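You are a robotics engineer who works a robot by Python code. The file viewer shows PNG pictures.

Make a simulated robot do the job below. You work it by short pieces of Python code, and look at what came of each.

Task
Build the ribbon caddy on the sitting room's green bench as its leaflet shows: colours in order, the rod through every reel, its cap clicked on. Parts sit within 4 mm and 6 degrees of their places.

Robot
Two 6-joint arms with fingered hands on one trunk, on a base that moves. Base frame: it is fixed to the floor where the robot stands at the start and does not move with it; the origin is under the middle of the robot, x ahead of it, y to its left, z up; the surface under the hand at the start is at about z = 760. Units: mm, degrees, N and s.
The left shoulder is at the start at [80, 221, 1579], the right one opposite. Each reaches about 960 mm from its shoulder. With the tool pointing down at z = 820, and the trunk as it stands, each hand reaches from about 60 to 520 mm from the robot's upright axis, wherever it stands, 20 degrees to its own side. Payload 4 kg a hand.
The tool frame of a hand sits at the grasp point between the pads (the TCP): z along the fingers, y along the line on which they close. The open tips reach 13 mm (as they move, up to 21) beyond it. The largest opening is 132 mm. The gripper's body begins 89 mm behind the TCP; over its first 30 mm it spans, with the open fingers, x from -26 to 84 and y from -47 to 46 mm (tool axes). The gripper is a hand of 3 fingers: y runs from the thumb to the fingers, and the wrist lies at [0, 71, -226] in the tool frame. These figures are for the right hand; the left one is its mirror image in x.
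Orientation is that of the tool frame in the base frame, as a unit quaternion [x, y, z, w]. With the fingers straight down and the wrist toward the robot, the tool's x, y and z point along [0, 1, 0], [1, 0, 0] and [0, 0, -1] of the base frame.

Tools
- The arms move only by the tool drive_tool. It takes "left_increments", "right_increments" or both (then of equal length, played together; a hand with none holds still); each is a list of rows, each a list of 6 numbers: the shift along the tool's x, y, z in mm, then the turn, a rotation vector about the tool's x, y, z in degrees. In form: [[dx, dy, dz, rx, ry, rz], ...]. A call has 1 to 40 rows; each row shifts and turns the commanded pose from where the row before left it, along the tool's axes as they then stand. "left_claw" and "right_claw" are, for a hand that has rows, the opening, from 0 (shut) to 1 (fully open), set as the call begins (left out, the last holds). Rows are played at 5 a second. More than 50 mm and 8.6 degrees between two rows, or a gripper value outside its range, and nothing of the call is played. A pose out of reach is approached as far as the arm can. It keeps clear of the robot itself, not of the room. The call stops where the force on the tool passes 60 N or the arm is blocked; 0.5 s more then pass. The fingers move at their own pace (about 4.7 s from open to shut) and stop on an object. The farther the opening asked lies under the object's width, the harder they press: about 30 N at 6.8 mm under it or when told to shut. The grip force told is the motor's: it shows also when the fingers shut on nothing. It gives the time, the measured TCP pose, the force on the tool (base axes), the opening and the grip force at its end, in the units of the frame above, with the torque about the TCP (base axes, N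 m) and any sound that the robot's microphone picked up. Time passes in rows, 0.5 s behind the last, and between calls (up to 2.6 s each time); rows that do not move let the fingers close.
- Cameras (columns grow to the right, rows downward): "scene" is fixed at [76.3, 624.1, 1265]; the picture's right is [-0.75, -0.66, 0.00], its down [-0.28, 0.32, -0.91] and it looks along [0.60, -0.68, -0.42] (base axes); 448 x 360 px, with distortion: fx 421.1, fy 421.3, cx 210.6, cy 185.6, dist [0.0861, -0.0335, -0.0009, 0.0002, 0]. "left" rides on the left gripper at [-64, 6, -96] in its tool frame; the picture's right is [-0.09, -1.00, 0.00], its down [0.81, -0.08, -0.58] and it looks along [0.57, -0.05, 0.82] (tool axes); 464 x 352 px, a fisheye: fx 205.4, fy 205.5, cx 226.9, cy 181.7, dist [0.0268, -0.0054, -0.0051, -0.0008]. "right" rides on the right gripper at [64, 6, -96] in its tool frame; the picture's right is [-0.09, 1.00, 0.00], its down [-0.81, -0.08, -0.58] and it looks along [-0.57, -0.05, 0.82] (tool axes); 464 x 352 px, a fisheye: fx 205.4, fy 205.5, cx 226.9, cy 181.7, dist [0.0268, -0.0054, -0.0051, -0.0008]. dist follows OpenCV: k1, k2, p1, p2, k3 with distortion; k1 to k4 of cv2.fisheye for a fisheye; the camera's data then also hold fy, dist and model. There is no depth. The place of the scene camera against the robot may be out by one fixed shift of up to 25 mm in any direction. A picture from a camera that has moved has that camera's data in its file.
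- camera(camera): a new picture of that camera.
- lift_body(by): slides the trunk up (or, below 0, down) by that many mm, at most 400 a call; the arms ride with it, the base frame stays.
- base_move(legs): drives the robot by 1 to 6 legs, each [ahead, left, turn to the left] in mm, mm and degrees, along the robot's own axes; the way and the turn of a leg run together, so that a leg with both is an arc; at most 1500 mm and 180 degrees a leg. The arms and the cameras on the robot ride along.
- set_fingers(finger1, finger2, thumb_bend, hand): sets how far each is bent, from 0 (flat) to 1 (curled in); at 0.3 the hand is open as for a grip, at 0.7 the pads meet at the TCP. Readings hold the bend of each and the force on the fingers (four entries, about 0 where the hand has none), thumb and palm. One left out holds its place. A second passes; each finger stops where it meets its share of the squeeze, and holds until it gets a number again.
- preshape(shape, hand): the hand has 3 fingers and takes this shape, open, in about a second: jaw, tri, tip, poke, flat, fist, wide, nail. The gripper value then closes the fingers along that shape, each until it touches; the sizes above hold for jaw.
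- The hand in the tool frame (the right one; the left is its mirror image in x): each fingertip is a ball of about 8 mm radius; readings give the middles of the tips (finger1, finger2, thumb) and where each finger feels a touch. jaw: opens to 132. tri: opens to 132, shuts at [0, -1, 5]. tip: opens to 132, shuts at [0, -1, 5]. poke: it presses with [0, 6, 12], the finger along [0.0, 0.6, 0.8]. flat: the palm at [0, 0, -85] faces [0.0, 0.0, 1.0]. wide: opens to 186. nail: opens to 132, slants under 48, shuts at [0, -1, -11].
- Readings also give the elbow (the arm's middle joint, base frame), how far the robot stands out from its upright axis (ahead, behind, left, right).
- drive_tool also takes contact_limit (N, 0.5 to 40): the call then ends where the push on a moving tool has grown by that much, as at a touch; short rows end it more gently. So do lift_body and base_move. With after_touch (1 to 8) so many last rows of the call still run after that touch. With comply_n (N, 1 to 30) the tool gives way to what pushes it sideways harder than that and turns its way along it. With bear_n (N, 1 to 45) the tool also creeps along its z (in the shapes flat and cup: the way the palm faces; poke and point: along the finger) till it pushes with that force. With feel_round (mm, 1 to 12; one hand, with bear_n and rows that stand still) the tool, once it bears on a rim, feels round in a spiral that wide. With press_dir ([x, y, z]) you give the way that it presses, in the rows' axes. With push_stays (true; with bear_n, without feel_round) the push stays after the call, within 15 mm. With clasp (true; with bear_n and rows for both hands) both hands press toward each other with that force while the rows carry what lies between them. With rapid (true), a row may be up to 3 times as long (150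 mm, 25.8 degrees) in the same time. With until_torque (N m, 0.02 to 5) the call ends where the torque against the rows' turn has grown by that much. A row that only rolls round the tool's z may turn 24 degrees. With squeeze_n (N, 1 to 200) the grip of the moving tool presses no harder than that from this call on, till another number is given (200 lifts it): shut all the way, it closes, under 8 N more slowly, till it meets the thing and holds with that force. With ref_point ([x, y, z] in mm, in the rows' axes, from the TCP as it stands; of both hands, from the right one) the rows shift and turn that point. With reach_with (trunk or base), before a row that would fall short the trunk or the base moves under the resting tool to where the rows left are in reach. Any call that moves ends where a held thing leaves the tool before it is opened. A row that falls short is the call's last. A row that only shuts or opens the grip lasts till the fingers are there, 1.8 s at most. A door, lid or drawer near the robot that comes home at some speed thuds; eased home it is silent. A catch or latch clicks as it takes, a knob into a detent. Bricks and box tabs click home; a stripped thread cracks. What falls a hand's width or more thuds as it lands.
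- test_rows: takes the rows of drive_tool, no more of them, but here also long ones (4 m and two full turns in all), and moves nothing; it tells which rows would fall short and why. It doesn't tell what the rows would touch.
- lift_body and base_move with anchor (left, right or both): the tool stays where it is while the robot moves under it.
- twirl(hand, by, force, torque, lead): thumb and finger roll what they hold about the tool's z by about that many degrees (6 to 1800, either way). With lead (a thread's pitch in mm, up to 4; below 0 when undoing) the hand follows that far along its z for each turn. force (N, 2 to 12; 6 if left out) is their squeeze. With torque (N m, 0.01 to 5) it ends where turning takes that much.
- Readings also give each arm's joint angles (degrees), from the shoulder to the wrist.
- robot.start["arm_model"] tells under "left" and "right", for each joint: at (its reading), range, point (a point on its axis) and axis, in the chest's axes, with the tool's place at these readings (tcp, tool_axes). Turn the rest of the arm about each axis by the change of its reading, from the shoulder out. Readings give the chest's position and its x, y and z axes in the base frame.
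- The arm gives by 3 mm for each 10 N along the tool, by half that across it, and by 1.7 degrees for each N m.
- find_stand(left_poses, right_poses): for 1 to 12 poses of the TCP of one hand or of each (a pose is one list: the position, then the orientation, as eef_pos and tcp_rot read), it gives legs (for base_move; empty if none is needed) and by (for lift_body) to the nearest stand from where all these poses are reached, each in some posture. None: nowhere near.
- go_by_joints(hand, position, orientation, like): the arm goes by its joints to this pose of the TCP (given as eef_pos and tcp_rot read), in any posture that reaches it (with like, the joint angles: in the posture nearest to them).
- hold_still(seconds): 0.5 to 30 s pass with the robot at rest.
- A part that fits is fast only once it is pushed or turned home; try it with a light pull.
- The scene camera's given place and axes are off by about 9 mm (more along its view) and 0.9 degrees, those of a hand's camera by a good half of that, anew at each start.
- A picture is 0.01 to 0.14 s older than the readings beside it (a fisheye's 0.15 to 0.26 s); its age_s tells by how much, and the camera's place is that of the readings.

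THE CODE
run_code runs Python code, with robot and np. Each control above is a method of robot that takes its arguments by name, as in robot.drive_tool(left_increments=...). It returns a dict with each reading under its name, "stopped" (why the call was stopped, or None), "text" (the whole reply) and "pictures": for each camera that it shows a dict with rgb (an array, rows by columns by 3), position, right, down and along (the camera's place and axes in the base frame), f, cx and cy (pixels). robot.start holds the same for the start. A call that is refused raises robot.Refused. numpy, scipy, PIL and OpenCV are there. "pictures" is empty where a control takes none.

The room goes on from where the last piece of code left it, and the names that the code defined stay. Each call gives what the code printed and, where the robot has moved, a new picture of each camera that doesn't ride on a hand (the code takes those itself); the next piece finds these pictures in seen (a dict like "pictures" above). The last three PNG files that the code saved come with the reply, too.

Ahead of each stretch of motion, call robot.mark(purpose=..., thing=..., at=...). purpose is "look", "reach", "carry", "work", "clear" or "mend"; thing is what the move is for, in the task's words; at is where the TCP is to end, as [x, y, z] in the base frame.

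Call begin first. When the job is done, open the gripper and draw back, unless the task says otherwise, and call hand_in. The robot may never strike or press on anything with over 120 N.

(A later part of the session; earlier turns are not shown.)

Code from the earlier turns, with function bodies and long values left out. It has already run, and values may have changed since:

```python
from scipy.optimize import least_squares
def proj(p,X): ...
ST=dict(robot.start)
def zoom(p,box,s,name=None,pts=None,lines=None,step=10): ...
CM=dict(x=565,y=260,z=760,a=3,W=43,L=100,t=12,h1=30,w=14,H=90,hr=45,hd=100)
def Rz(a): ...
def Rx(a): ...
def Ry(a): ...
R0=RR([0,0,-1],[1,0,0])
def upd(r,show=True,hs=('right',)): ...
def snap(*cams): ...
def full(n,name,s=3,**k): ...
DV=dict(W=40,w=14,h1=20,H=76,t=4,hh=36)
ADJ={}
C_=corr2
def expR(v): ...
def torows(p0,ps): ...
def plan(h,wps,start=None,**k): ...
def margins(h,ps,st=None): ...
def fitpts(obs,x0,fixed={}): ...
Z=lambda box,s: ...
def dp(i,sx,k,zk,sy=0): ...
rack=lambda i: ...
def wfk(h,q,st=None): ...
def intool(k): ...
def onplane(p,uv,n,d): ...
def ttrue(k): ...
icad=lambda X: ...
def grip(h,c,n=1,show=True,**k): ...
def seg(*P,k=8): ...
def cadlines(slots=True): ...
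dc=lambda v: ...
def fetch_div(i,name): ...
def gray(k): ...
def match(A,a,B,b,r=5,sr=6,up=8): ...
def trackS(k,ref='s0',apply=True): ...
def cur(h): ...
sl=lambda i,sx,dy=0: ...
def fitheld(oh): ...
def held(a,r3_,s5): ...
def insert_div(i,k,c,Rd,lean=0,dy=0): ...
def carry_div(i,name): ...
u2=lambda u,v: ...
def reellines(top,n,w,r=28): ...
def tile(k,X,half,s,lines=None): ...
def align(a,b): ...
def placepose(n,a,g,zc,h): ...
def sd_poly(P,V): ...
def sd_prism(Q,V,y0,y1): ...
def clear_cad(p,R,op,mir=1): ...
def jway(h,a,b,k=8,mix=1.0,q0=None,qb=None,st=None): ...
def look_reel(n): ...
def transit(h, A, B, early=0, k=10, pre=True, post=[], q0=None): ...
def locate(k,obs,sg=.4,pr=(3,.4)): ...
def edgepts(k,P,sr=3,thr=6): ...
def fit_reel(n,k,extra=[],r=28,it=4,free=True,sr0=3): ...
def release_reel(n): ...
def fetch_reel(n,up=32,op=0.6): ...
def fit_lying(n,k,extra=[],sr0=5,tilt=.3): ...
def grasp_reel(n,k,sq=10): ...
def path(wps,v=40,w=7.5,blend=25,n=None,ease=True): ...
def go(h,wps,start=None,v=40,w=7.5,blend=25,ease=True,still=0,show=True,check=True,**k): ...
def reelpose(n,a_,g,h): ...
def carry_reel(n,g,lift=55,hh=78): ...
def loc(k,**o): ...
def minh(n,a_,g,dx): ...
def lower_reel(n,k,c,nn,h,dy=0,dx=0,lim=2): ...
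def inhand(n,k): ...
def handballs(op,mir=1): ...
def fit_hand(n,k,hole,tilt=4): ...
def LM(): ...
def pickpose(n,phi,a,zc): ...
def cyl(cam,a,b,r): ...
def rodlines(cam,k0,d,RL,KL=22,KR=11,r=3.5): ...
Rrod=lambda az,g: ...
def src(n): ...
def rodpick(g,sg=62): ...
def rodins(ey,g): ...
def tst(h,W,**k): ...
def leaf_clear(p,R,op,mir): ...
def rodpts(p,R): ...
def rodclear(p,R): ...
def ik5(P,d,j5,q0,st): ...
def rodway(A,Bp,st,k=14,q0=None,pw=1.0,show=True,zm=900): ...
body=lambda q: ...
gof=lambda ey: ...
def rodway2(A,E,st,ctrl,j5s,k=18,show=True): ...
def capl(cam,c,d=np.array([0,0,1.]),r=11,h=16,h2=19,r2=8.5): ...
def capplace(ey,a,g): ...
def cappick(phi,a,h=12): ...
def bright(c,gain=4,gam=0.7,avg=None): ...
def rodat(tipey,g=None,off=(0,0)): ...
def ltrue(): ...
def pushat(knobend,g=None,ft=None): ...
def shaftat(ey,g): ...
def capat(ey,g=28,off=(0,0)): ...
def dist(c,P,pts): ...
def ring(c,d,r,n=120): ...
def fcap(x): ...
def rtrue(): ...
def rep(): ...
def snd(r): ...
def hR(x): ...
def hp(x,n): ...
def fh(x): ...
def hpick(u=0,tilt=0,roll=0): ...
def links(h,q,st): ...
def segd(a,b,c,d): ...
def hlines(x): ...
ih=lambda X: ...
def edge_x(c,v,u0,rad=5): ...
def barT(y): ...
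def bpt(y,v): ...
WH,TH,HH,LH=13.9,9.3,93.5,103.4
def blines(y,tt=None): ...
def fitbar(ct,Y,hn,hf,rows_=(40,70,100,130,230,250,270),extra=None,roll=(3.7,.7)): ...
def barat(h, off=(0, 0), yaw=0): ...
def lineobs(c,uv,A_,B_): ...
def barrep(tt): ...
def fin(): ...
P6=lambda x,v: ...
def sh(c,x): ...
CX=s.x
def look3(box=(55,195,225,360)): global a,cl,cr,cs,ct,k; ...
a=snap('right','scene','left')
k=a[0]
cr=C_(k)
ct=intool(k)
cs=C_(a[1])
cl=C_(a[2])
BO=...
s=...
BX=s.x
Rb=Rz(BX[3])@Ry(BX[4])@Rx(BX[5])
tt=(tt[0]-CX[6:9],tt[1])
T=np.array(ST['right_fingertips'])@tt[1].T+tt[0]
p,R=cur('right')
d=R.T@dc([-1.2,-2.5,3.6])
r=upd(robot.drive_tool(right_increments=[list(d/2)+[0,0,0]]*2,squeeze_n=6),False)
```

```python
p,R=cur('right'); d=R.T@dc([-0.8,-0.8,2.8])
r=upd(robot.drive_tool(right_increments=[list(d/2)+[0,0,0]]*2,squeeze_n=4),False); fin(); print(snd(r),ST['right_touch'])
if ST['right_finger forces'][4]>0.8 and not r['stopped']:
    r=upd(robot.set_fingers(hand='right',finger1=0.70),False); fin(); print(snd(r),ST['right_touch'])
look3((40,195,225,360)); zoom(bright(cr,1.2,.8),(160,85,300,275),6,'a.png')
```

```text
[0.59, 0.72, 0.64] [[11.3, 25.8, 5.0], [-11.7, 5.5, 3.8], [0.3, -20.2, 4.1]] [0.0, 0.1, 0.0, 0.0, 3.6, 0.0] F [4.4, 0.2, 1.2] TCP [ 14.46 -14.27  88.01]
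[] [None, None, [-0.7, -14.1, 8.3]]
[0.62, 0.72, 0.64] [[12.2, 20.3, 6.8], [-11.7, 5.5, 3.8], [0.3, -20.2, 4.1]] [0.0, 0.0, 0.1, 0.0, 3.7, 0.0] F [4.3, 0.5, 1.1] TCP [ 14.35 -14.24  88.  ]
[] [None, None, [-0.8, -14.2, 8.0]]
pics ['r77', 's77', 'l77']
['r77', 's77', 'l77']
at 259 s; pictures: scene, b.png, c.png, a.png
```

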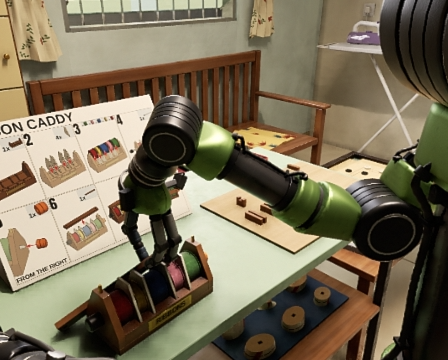

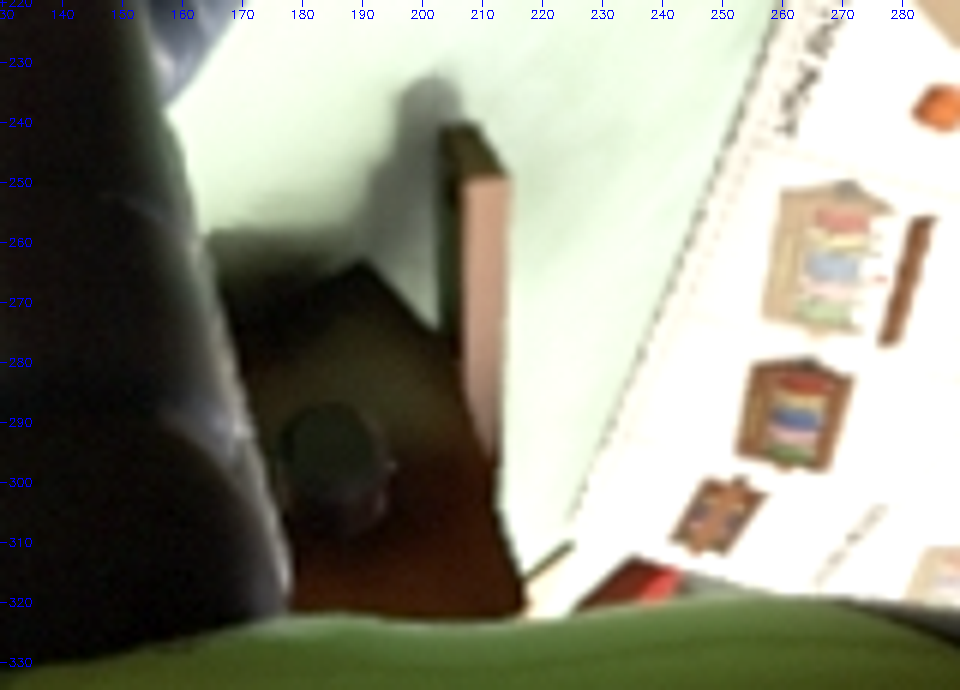

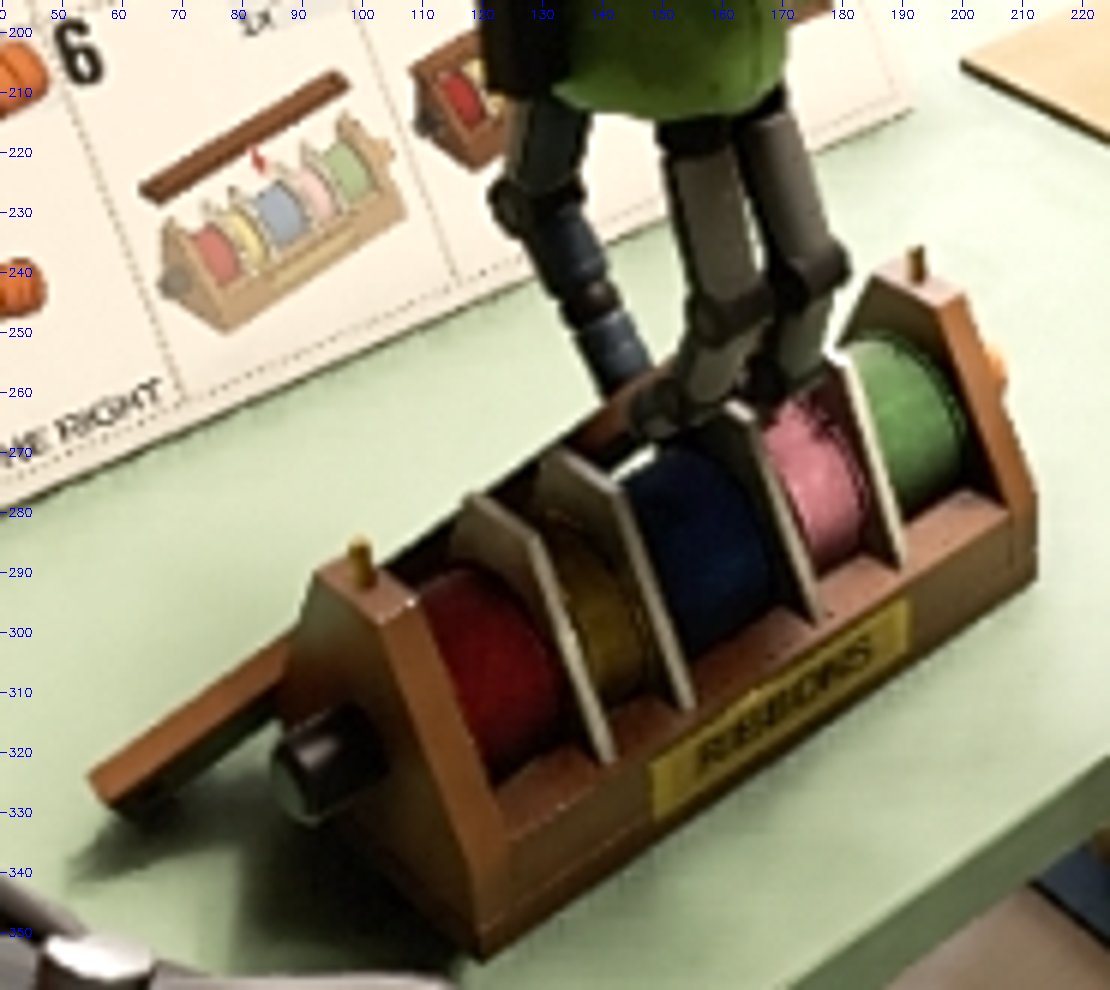

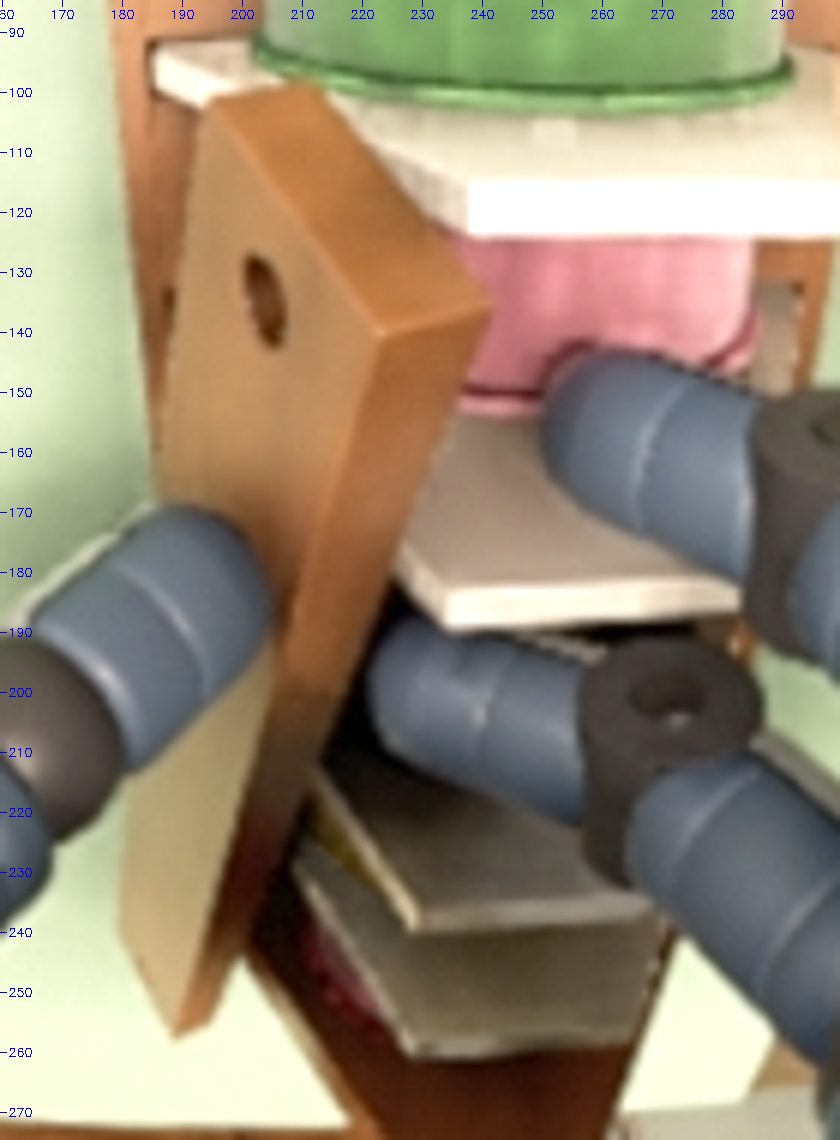

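```python
p,R=cur('right'); th=np.array([0.3,-20.2,4.1]); T0=p+R@th
def rolled(deg,dv):
    R2_=Ry(-deg)@R; return T0+dc(dv)-R2_@th,R2_
Wm=[rolled(18*t,[-3*t,-1.5*t,8*t]) for t in np.linspace(0,1,9)[1:]]+[rolled(18+4*t,[-3+4*t,-1.5-.5*t,8+3*t]) for t in np.linspace(0,1,7)[1:]]
rows=torows((p,R),Wm); print(margins('right',Wm),Wm[-1][1][:,1],robot.test_rows(right_increments=rows)['text'])
assert Wm[-1][1][2,1]<-.2
r=upd(robot.drive_tool(right_increments=rows),False); fin(); print(snd(r),ST['right_touch'])
look3((40,195,225,360)); zoom(bright(cr,1.2,.8),(160,85,300,275),6,'a.png')
```

```text
([24, 26, 27, 28, 29, 30, 30, 31, 31, 32, 32, 32, 32, 32], array([ -52.,   20.,    0.,  102.,  -40.,  -78., -140.])) [-0.95 -0.07 -0.31] every row is in reach
right fingertips at the last pose, as now bent (base frame): [[548.0, 231.0, 837.0], [559.0, 256.0, 846.0], [584.0, 246.0, 853.0]]
[0.69, 0.72, 0.65] [[12.0, 10.5, 5.6], [-11.7, 5.5, 3.8], [0.2, -15.7, 3.1]] [1.3, 0.0, 0.1, 0.0, 1.9, 0.0] F [1.2, 0.1, 0.3] TCP [ 13.78 -16.05  89.63]
[] [[12.9, 3.5, 3.8], None, [0.6, -7.8, 6.5]]
pics ['r78', 's78', 'l78']
['r78', 's78', 'l78']
at 263 s; pictures: scene, b.png, c.png, a.png
```

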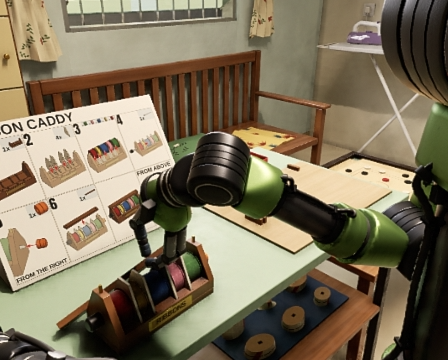

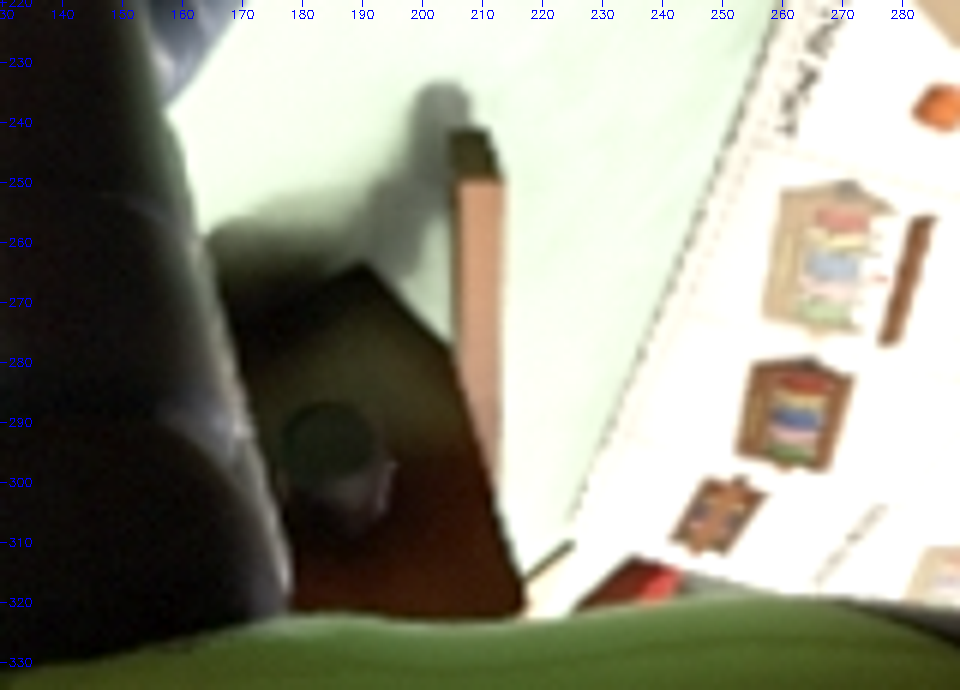

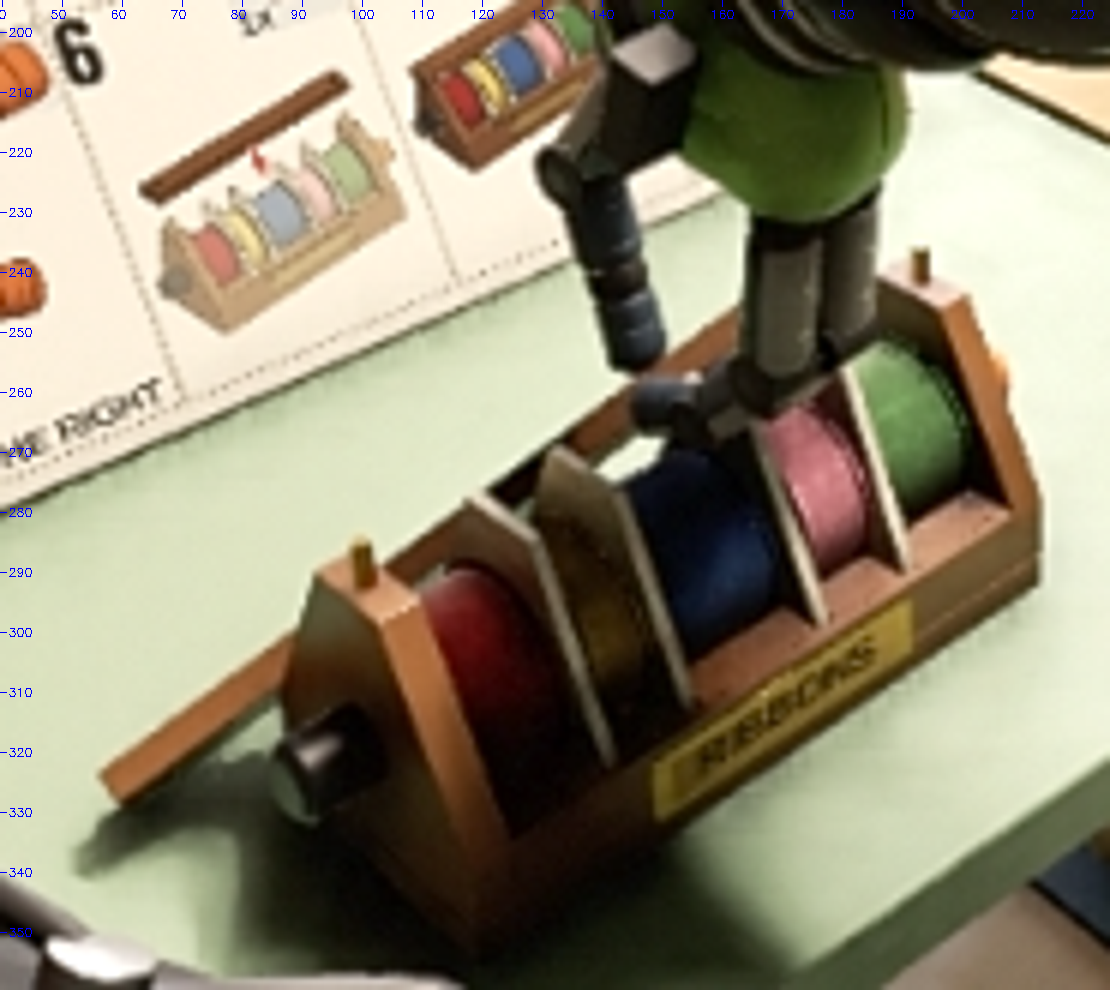

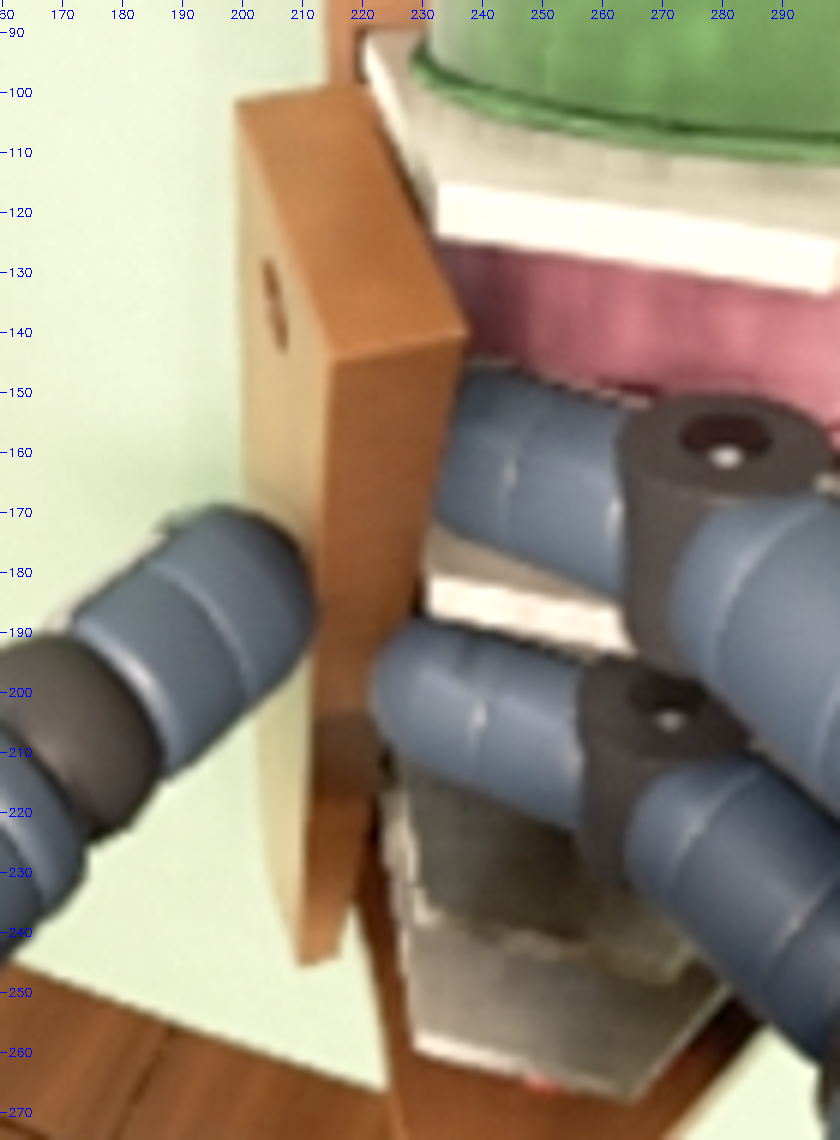

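```python
def fitB(BO,x0):
    global BX,Rb,tt
    s=least_squares(lambda x:np.concatenate([(np.ravel(proj(c,P6(x,v)+sh(c,CX)))-uv)/(.5 if c is cr else 1) for c,uv,v in BO]),x0,loss='soft_l1'); BX=s.x; print(BX.round(2),s.fun.round(1))
    for u in (-LH,0,LH): print(u,P6(BX,[u,0,-TH/2]),icad(P6(BX,[u,0,-TH/2])))
    print('lowest',P6(BX,[LH,-WH,-TH]))
    Rb=Rz(BX[3])@Ry(BX[4])@Rx(BX[5]); print(Rb)
    tt=ttrue(k); tt=(tt[0]-CX[6:9],tt[1]); T=np.array(ST['right_fingertips'])@tt[1].T+tt[0]; print([icad(t).round(1) for t in T],'\nin bar',[(Rb.T@(t-BX[:3])).round(1) for t in T]); print(tt[1].T@Rb)
fitB([(cr,(205.7,135.3),[-HH,0,0]),(cr,(198.7,101.5),[-LH,-WH,0]),(cr,(214.5,145),[-LH,WH,0]),(cr,(219.5,98.3),[-LH,-WH,-TH]),(cr,(237.8,140.5),[-LH,WH,-TH]),(cr,(208.8,246),[LH,WH,0]),(cr,(216.2,244.3),[LH,WH,-TH]),
(cl,(213.5,249.5),[LH,WH,0]),(cl,(205.6,249.7),[LH,WH,-TH]),(cl,(211,241),[LH,-WH,0]),(cl,(204,241.3),[LH,-WH,-TH]),(cs,(55.8,323.8),[LH,WH,0]),(cs,(59.7,329.2),[LH,WH,-TH])],BX)
```

```text
[594.28 301.93 813.57  74.7   21.54  50.65] [ 0.5  0.8  0.8 -1.3  0.7 -0.1 -2.8 -0.4 -1.1  0.5  0.8  0.4 -0.4  0.  -0.2 -0.3  0.3 -0.2 -0.5 -0.4 -0.2 -0.5  0.5 -0.6 -0.2 -1. ]
-103.4 [565.15 209.06 848.8 ] [ 16.63 -51.98  88.03]
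0 [590.52 301.83 810.82] [39.68 41.39 50.06]
103.4 [615.89 394.6  772.85] [ 62.73 134.76  12.09]
lowest [619.6  388.37 760.11]
[[ 0.25 -0.54  0.81]
 [ 0.9   0.44  0.02]
 [-0.37  0.72  0.59]]
[array([  6.2, -28.9,  79.3]), array([ 8. , -4.9, 82.5]), array([ 29. , -14.8,  89.8])] 
in bar [array([-81.7,   9.3, -17.3]), array([-60.8,  20.8, -13. ]), array([-67.7,  10.4,   7.9])]
[[-0.88 -0.48  0.04]
 [-0.18  0.25 -0.95]
 [ 0.44 -0.84 -0.31]]
at 263 s; pictures: none, as the robot has not moved
```

```python
p,R=cur('right'); pc=np.array([6,-2,4.5]); P0=p+R@pc
def pose_(dv,rx=0,rz=0,ry=0):
    R2_=Rz(rz)@Rx(rx)@Ry(ry)@R; return P0+np.array(dv,float)-R2_@pc,R2_
Wm=[pose_([1,0,1.5],.5),pose_([3,0,4],1.5),pose_([6,0,6.5],3),pose_([10,-1,8],4),pose_([16,-2,9],5),pose_([24,-3.5,9],5),pose_([34,-5,9],5),pose_([45,-6,8],5),pose_([55,-7,6],5),pose_([62,-8,3],5)]
f2=np.array([-11.7,5.5,3.8]); print([(a_+b_@f2-(a_+b_@pc)).round(1)[2] for a_,b_ in Wm],margins('right',Wm))
r=upd(robot.drive_tool(right_increments=[[0]*6]+torows((p,R),Wm),squeeze_n=9),False); fin(); print(snd(r),ST['right_touch'])
look3((40,195,225,360))
```

```text
[np.float64(-1.6), np.float64(-1.3), np.float64(-0.9), np.float64(-0.6), np.float64(-0.3), np.float64(-0.3), np.float64(-0.3), np.float64(-0.3), np.float64(-0.3), np.float64(-0.3)] ([33, 33, 33, 33, 33, 33, 32, 32, 32, 32], array([ -45.,   23.,    0.,   97.,  -34.,  -71., -140.]))
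[0.68, 0.72, 0.66] [[11.7, 9.2, 6.8], [-12.1, 4.0, 2.6], [-0.4, -14.3, 2.6]] [0.4, 2.3, 0.0, 0.0, 2.4, 0.0] F [-0.2, 0.8, 0.3] TCP [ 76.7  -20.68  92.87]
[] [[11.8, 3.0, 4.5], [-9.5, 2.2, 12.4], [-0.1, -7.2, 5.3]]
pics ['r79', 's79', 'l79']
['r79', 's79', 'l79']
at 265 s; pictures: scene, a.png, b.png, c.png
```

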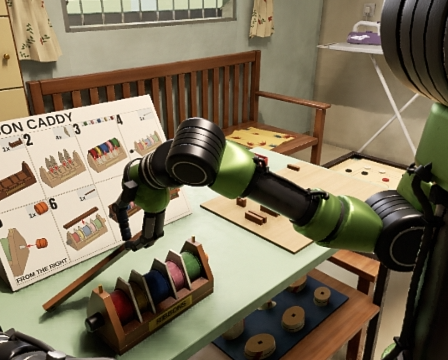

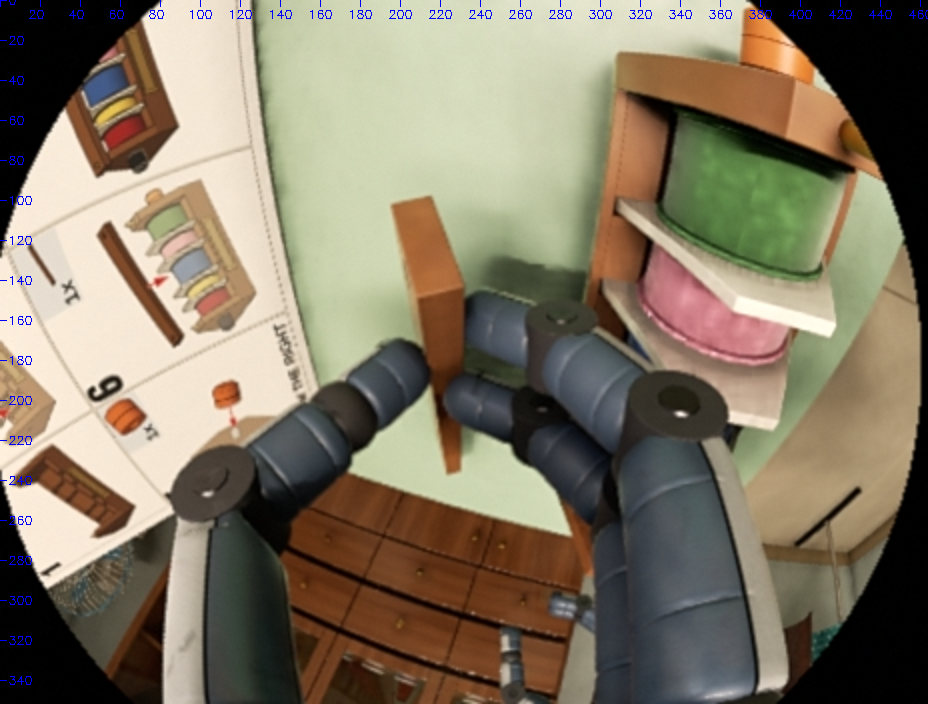

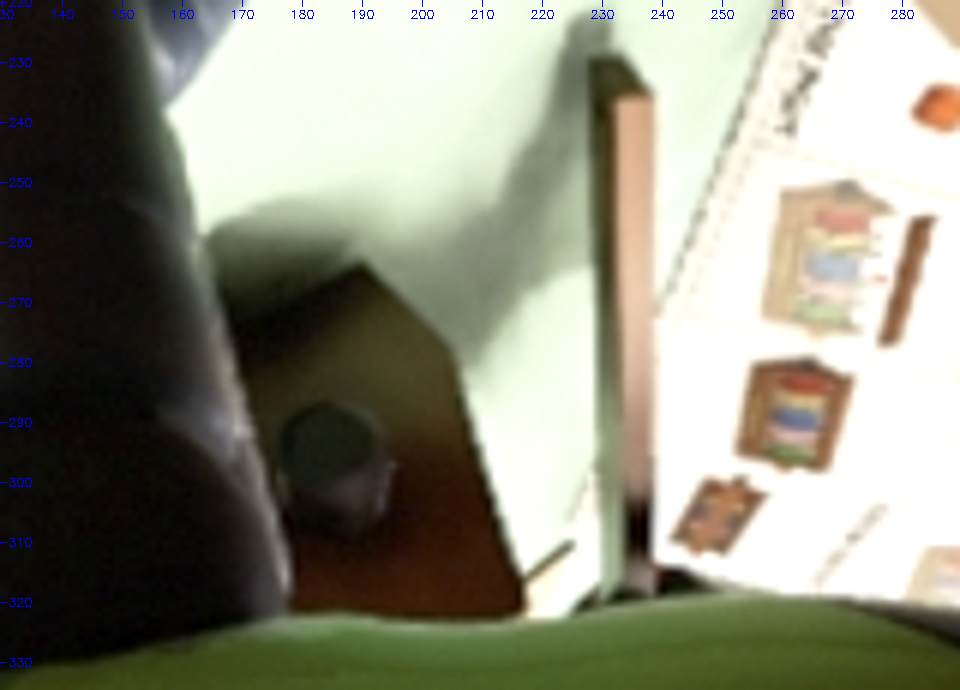

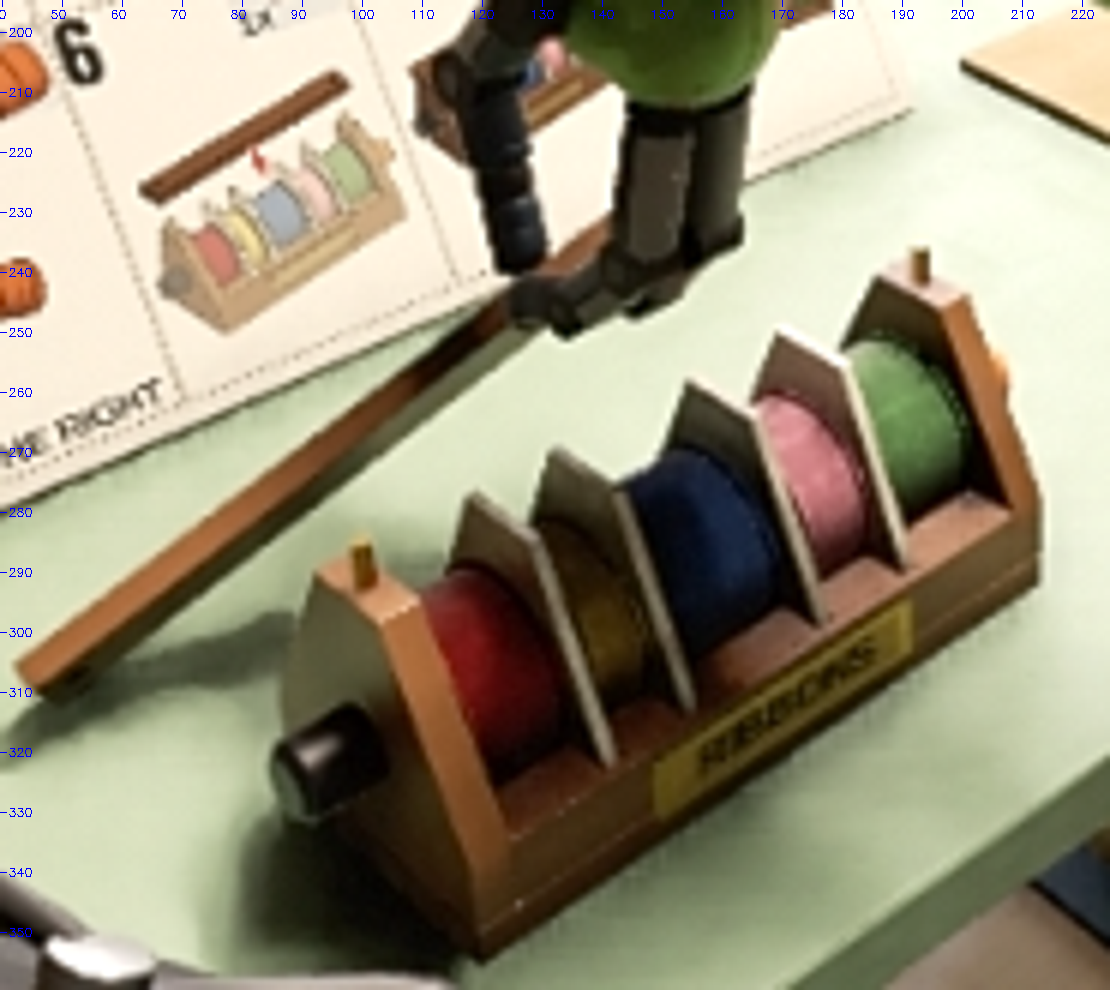

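```python
fitB([(cr,(195.5,101.5),[-LH,-WH,0]),(cr,(208.5,148.5),[-LH,WH,0]),(cr,(216,98),[-LH,-WH,-TH]),(cr,(232,144),[-LH,WH,-TH]),(cr,(223.5,237),[LH,WH,0]),(cr,(230.7,235.8),[LH,WH,-TH]),
(cl,(238.5,235.3),[LH,WH,0]),(cl,(231.8,235.8),[LH,WH,-TH]),(cl,(233.5,228.5),[LH,-WH,0]),(cl,(227,229.3),[LH,-WH,-TH]),(cs,(42,305.5),[LH,WH,0]),(cs,(45.7,310),[LH,WH,-TH])],BX+[60,0,0,0,0,0])
p,R=cur('right'); OFFR=(R.T@(tt[0]-p),R.T@tt[1])
low=np.array([LH,-WH,-TH]); L0=P6(BX,low); Rb_=Rb.copy()
def laid(t):
    s=t**1.25; Rn=Rz(BX[3]+(89-BX[3])*min(1,t*1.4))@Ry(BX[4]*(1-s)+0.5*s)@Rx(BX[5]+(58-BX[5])*t); L1=L0+(np.array([672,396,L0[2]+0.5])-L0)*t; D=Rn@Rb_.T
    return L1+D@(tt[0]-L0),D@tt[1]
Wm=[laid(t) for t in np.sin(np.linspace(0,np.pi/2,13))[1:]**1.4]; Bs=np.array(handballs(8,1))
print(margins('right',Wm),[clear_cad(*w_,8)[0] for w_ in Wm],[round(((Bs[:,:3]@b_.T+a_)[:,2]-Bs[:,3]).min()) for a_,b_ in Wm],Wm[-1]); rows=torows(tt,Wm); print(np.round(rows,1))
```

```text
[650.5  295.74 815.45  79.53  22.78  55.93] [ 0.9 -0.1  0.   1.5 -0.7 -1.3 -0.1 -0.3 -0.1  1.4 -0.9  0.2 -0.  -0.5  0.3 -0.1 -0.7 -0.7 -0.  -0.7  1.6  1.2  1.3  1.1]
-103.4 [629.2  201.7  853.09] [ 80.85 -57.74  92.32]
0 [646.53 295.45 813.05] [95.83 36.41 52.29]
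103.4 [663.85 389.2  773.02] [110.81 130.56  12.25]
lowest [666.73 383.11 760.  ]
[[ 0.17 -0.49  0.85]
 [ 0.91  0.42  0.06]
 [-0.39  0.76  0.52]]
[array([ 71.2, -33. ,  81.6]), array([72.5, -9.5, 89. ]), array([ 91. , -19.8,  93.9])] 
in bar [array([-78.1,   6.6, -16.3]), array([-59.3,  21.2,  -9.4]), array([-68. ,  11.5,   8. ])]
[[-0.86 -0.51 -0.04]
 [-0.08  0.21 -0.98]
 [ 0.5  -0.84 -0.22]]
([31, 31, 30, 30, 29, 28, 26, 27, 28, 28, 28, 28], array([ -32.,   14.,    0.,   94.,   -6.,  -43., -144.])) [17.5, 17.2, 15.7, 16.7, 17.6, 17.9, 18.6, 16.1, 14.0, 11.5, 8.5, 7.4] [833, 829, 823, 816, 808, 800, 791, 784, 777, 772, 769, 768] (array([656.22, 222.34, 789.76]), array([[ 0.22, -0.94,  0.27],
       [-0.87, -0.06,  0.49],
       [-0.44, -0.34, -0.83]]))
[[ 1.1 -1.5  2.1 -0.  -0.8 -0.5]
 [ 2.4 -1.9  4.4  0.1 -1.8 -0.6]
 [ 3.5 -2.   6.1  0.1 -2.4 -0.7]
 [ 4.2 -2.   7.2  0.1 -2.8 -0.6]
 [ 4.7 -1.9  7.9  0.1 -3.1 -0.6]
 [ 4.8 -1.8  8.1  0.1 -3.1 -0.5]
 [ 4.6 -1.3  7.7  0.1 -3.  -0.3]
 [ 3.2  2.   6.2  0.4 -2.3  0.8]
 [ 2.8  1.7  5.2  0.4 -2.   0.6]
 [ 2.2  1.3  4.   0.3 -1.5  0.5]
 [ 1.4  0.8  2.5  0.2 -0.9  0.3]
 [ 0.5  0.3  0.8  0.1 -0.3  0.1]]
at 265 s; pictures: none, as the robot has not moved
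```

```python
robot.mark(purpose='mend',thing='handle',at=Wm[-1][0].tolist())
assert 'fall short' not in robot.test_rows(right_increments=rows)['text']
r=upd(robot.drive_tool(right_increments=rows),False); fin(); print(snd(r),ST['right_touch'])
look3((30,195,225,360))
```

```text
[0.68, 0.72, 0.66] [[12.5, 9.7, 5.9], [-12.1, 4.0, 2.6], [-0.4, -14.3, 2.6]] [0.9, 2.3, 0.0, 0.0, 3.0, 0.0] F [0.8, 0.9, 0.1] TCP [106.48 -37.49  28.95]
[] [[10.8, 3.1, 4.9], [-8.8, 1.7, 11.0], [-0.1, -7.4, 4.1]]
pics ['r80', 's80', 'l80']
['r80', 's80', 'l80']
at 268 s; pictures: scene, a.png, b.png, c.png
```

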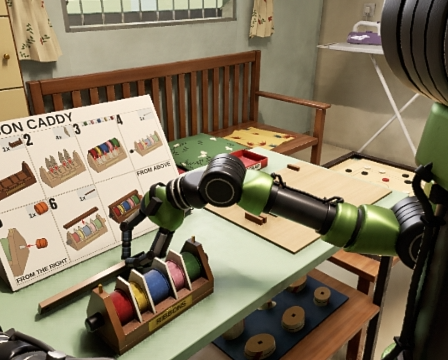

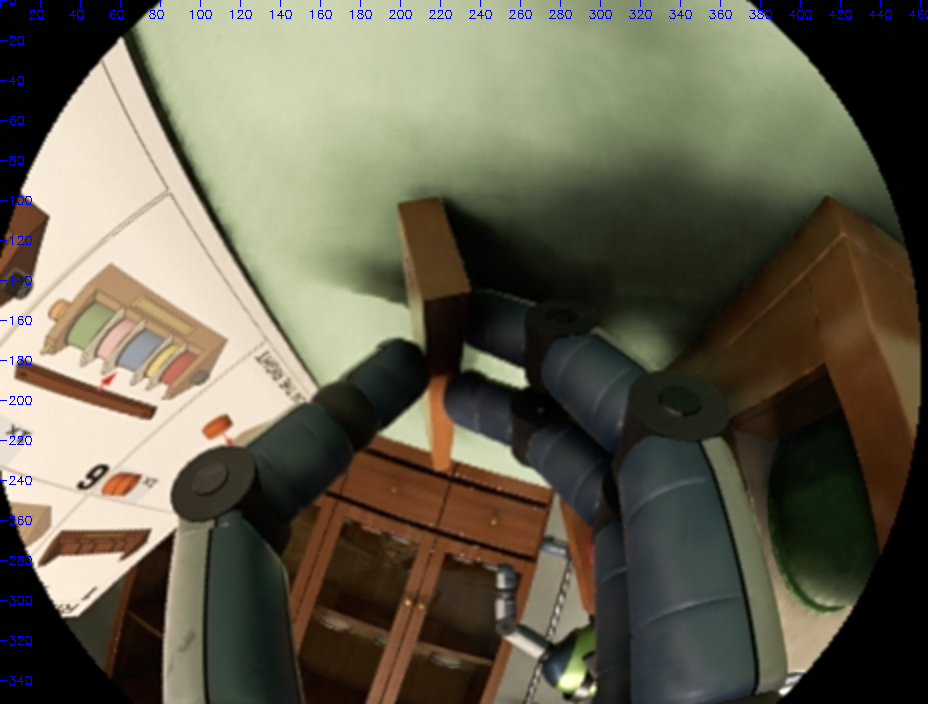

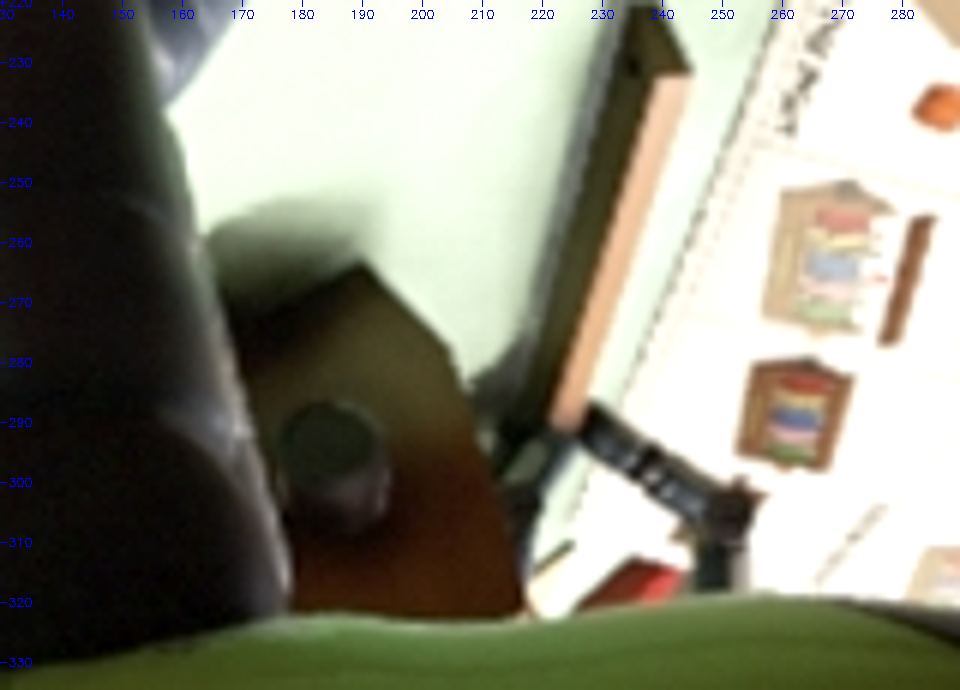

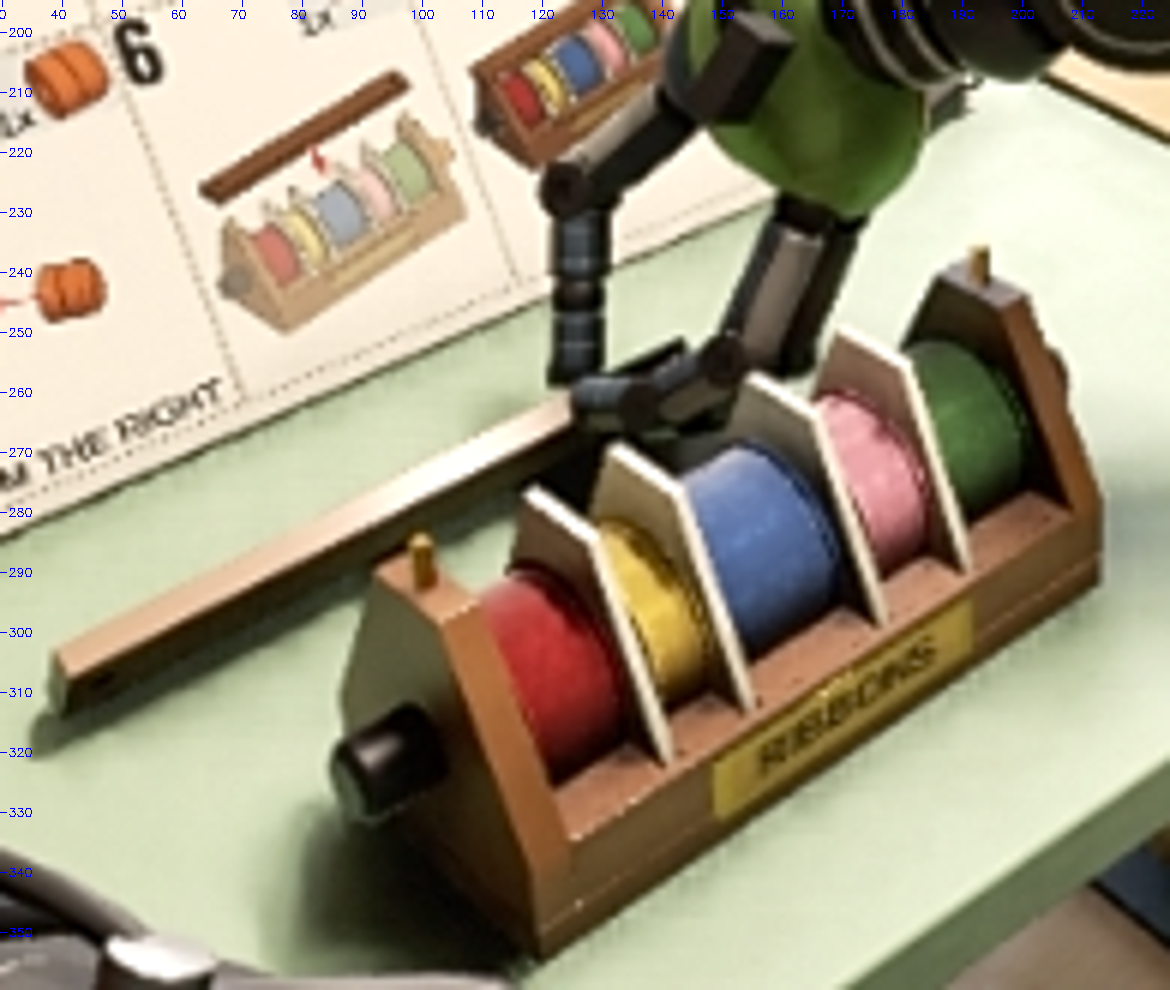

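```python
trackS(a[1]) if 0 else None
CM['x']-=0.8; CM['y']-=0.8
tt=rtrue(); P0=tt[0]+tt[1]@pc; R1_=Ry(17)@tt[1]; W1=(P0+[-5,0,2]-R1_@pc,R1_)
Hh=(np.array([657,279,795.]),Rz(179)@R0)
ps1=path([tt,W1],v=8,w=2.9,blend=1,n=None,ease=False); ps2=path([W1,(W1[0]+[1,6,12],Rx(-5)@R1_),Hh],v=14,w=6,blend=8)
ps=ps1+ps2; rows=torows(tt,ps); ops=[min(37,8+5.6*(i+2.5)) for i in range(len(ps))]
print(len(ps1),len(ps),margins('right',ps),[clear_cad(*w_,o)[:2] for w_,o in zip(ps,ops)]); print([(w_[0]+w_[1]@[12,8+o/2,5]).round().tolist() for w_,o in zip(ps,ops)])
```

```text
6 13 ([28, 27, 27, 27, 27, 27, 28, 29, 31, 32, 34, 36, 37], array([ -43.,   41.,    0.,   62.,  -28.,  -74., -135.])) [(6.1, 'bench'), (6.7, 'bench'), (7.5, 'bench'), (8.8, 'bench'), (10.6, 'bench'), (12.3, 'bench'), (15.1, 'trough'), (19.5, 'trough'), (20.0, 'trough'), (20.1, 'trough'), (20.0, 'trough'), (20.0, 'trough'), (19.8, 'trough')]
[[640.0, 212.0, 775.0], [636.0, 212.0, 775.0], [632.0, 212.0, 776.0], [629.0, 212.0, 778.0], [628.0, 212.0, 779.0], [627.0, 212.0, 781.0], [627.0, 214.0, 786.0], [628.0, 219.0, 793.0], [628.0, 230.0, 793.0], [629.0, 242.0, 792.0], [630.0, 254.0, 791.0], [630.0, 263.0, 790.0], [630.0, 267.0, 790.0]]
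at 268 s; pictures: none, as the robot has not moved
```

```python
robot.mark(purpose='mend',thing='handle',at=[657,279,773])
assert 'fall short' not in robot.test_rows(right_increments=rows)['text']
r=upd(robot.drive_tool(right_increments=rows,right_claw=0.28,squeeze_n=16),False); fin(); print(snd(r))
look3((30,195,225,360))
```

```text
[0.59, 0.59, 0.59] [[12.3, 26.4, 5.8], [-12.1, 26.3, 4.2], [0.6, -27.2, 3.7]] [0.0, 0.0, 0.0, 0.1, 0.1, 0.0] F [-0.4, -1.3, 0.4] TCP [106.48  20.    34.59]
[]
pics ['r81', 's81', 'l81']
['r81', 's81', 'l81']
at 271 s; pictures: scene, a.png, b.png, c.png
```

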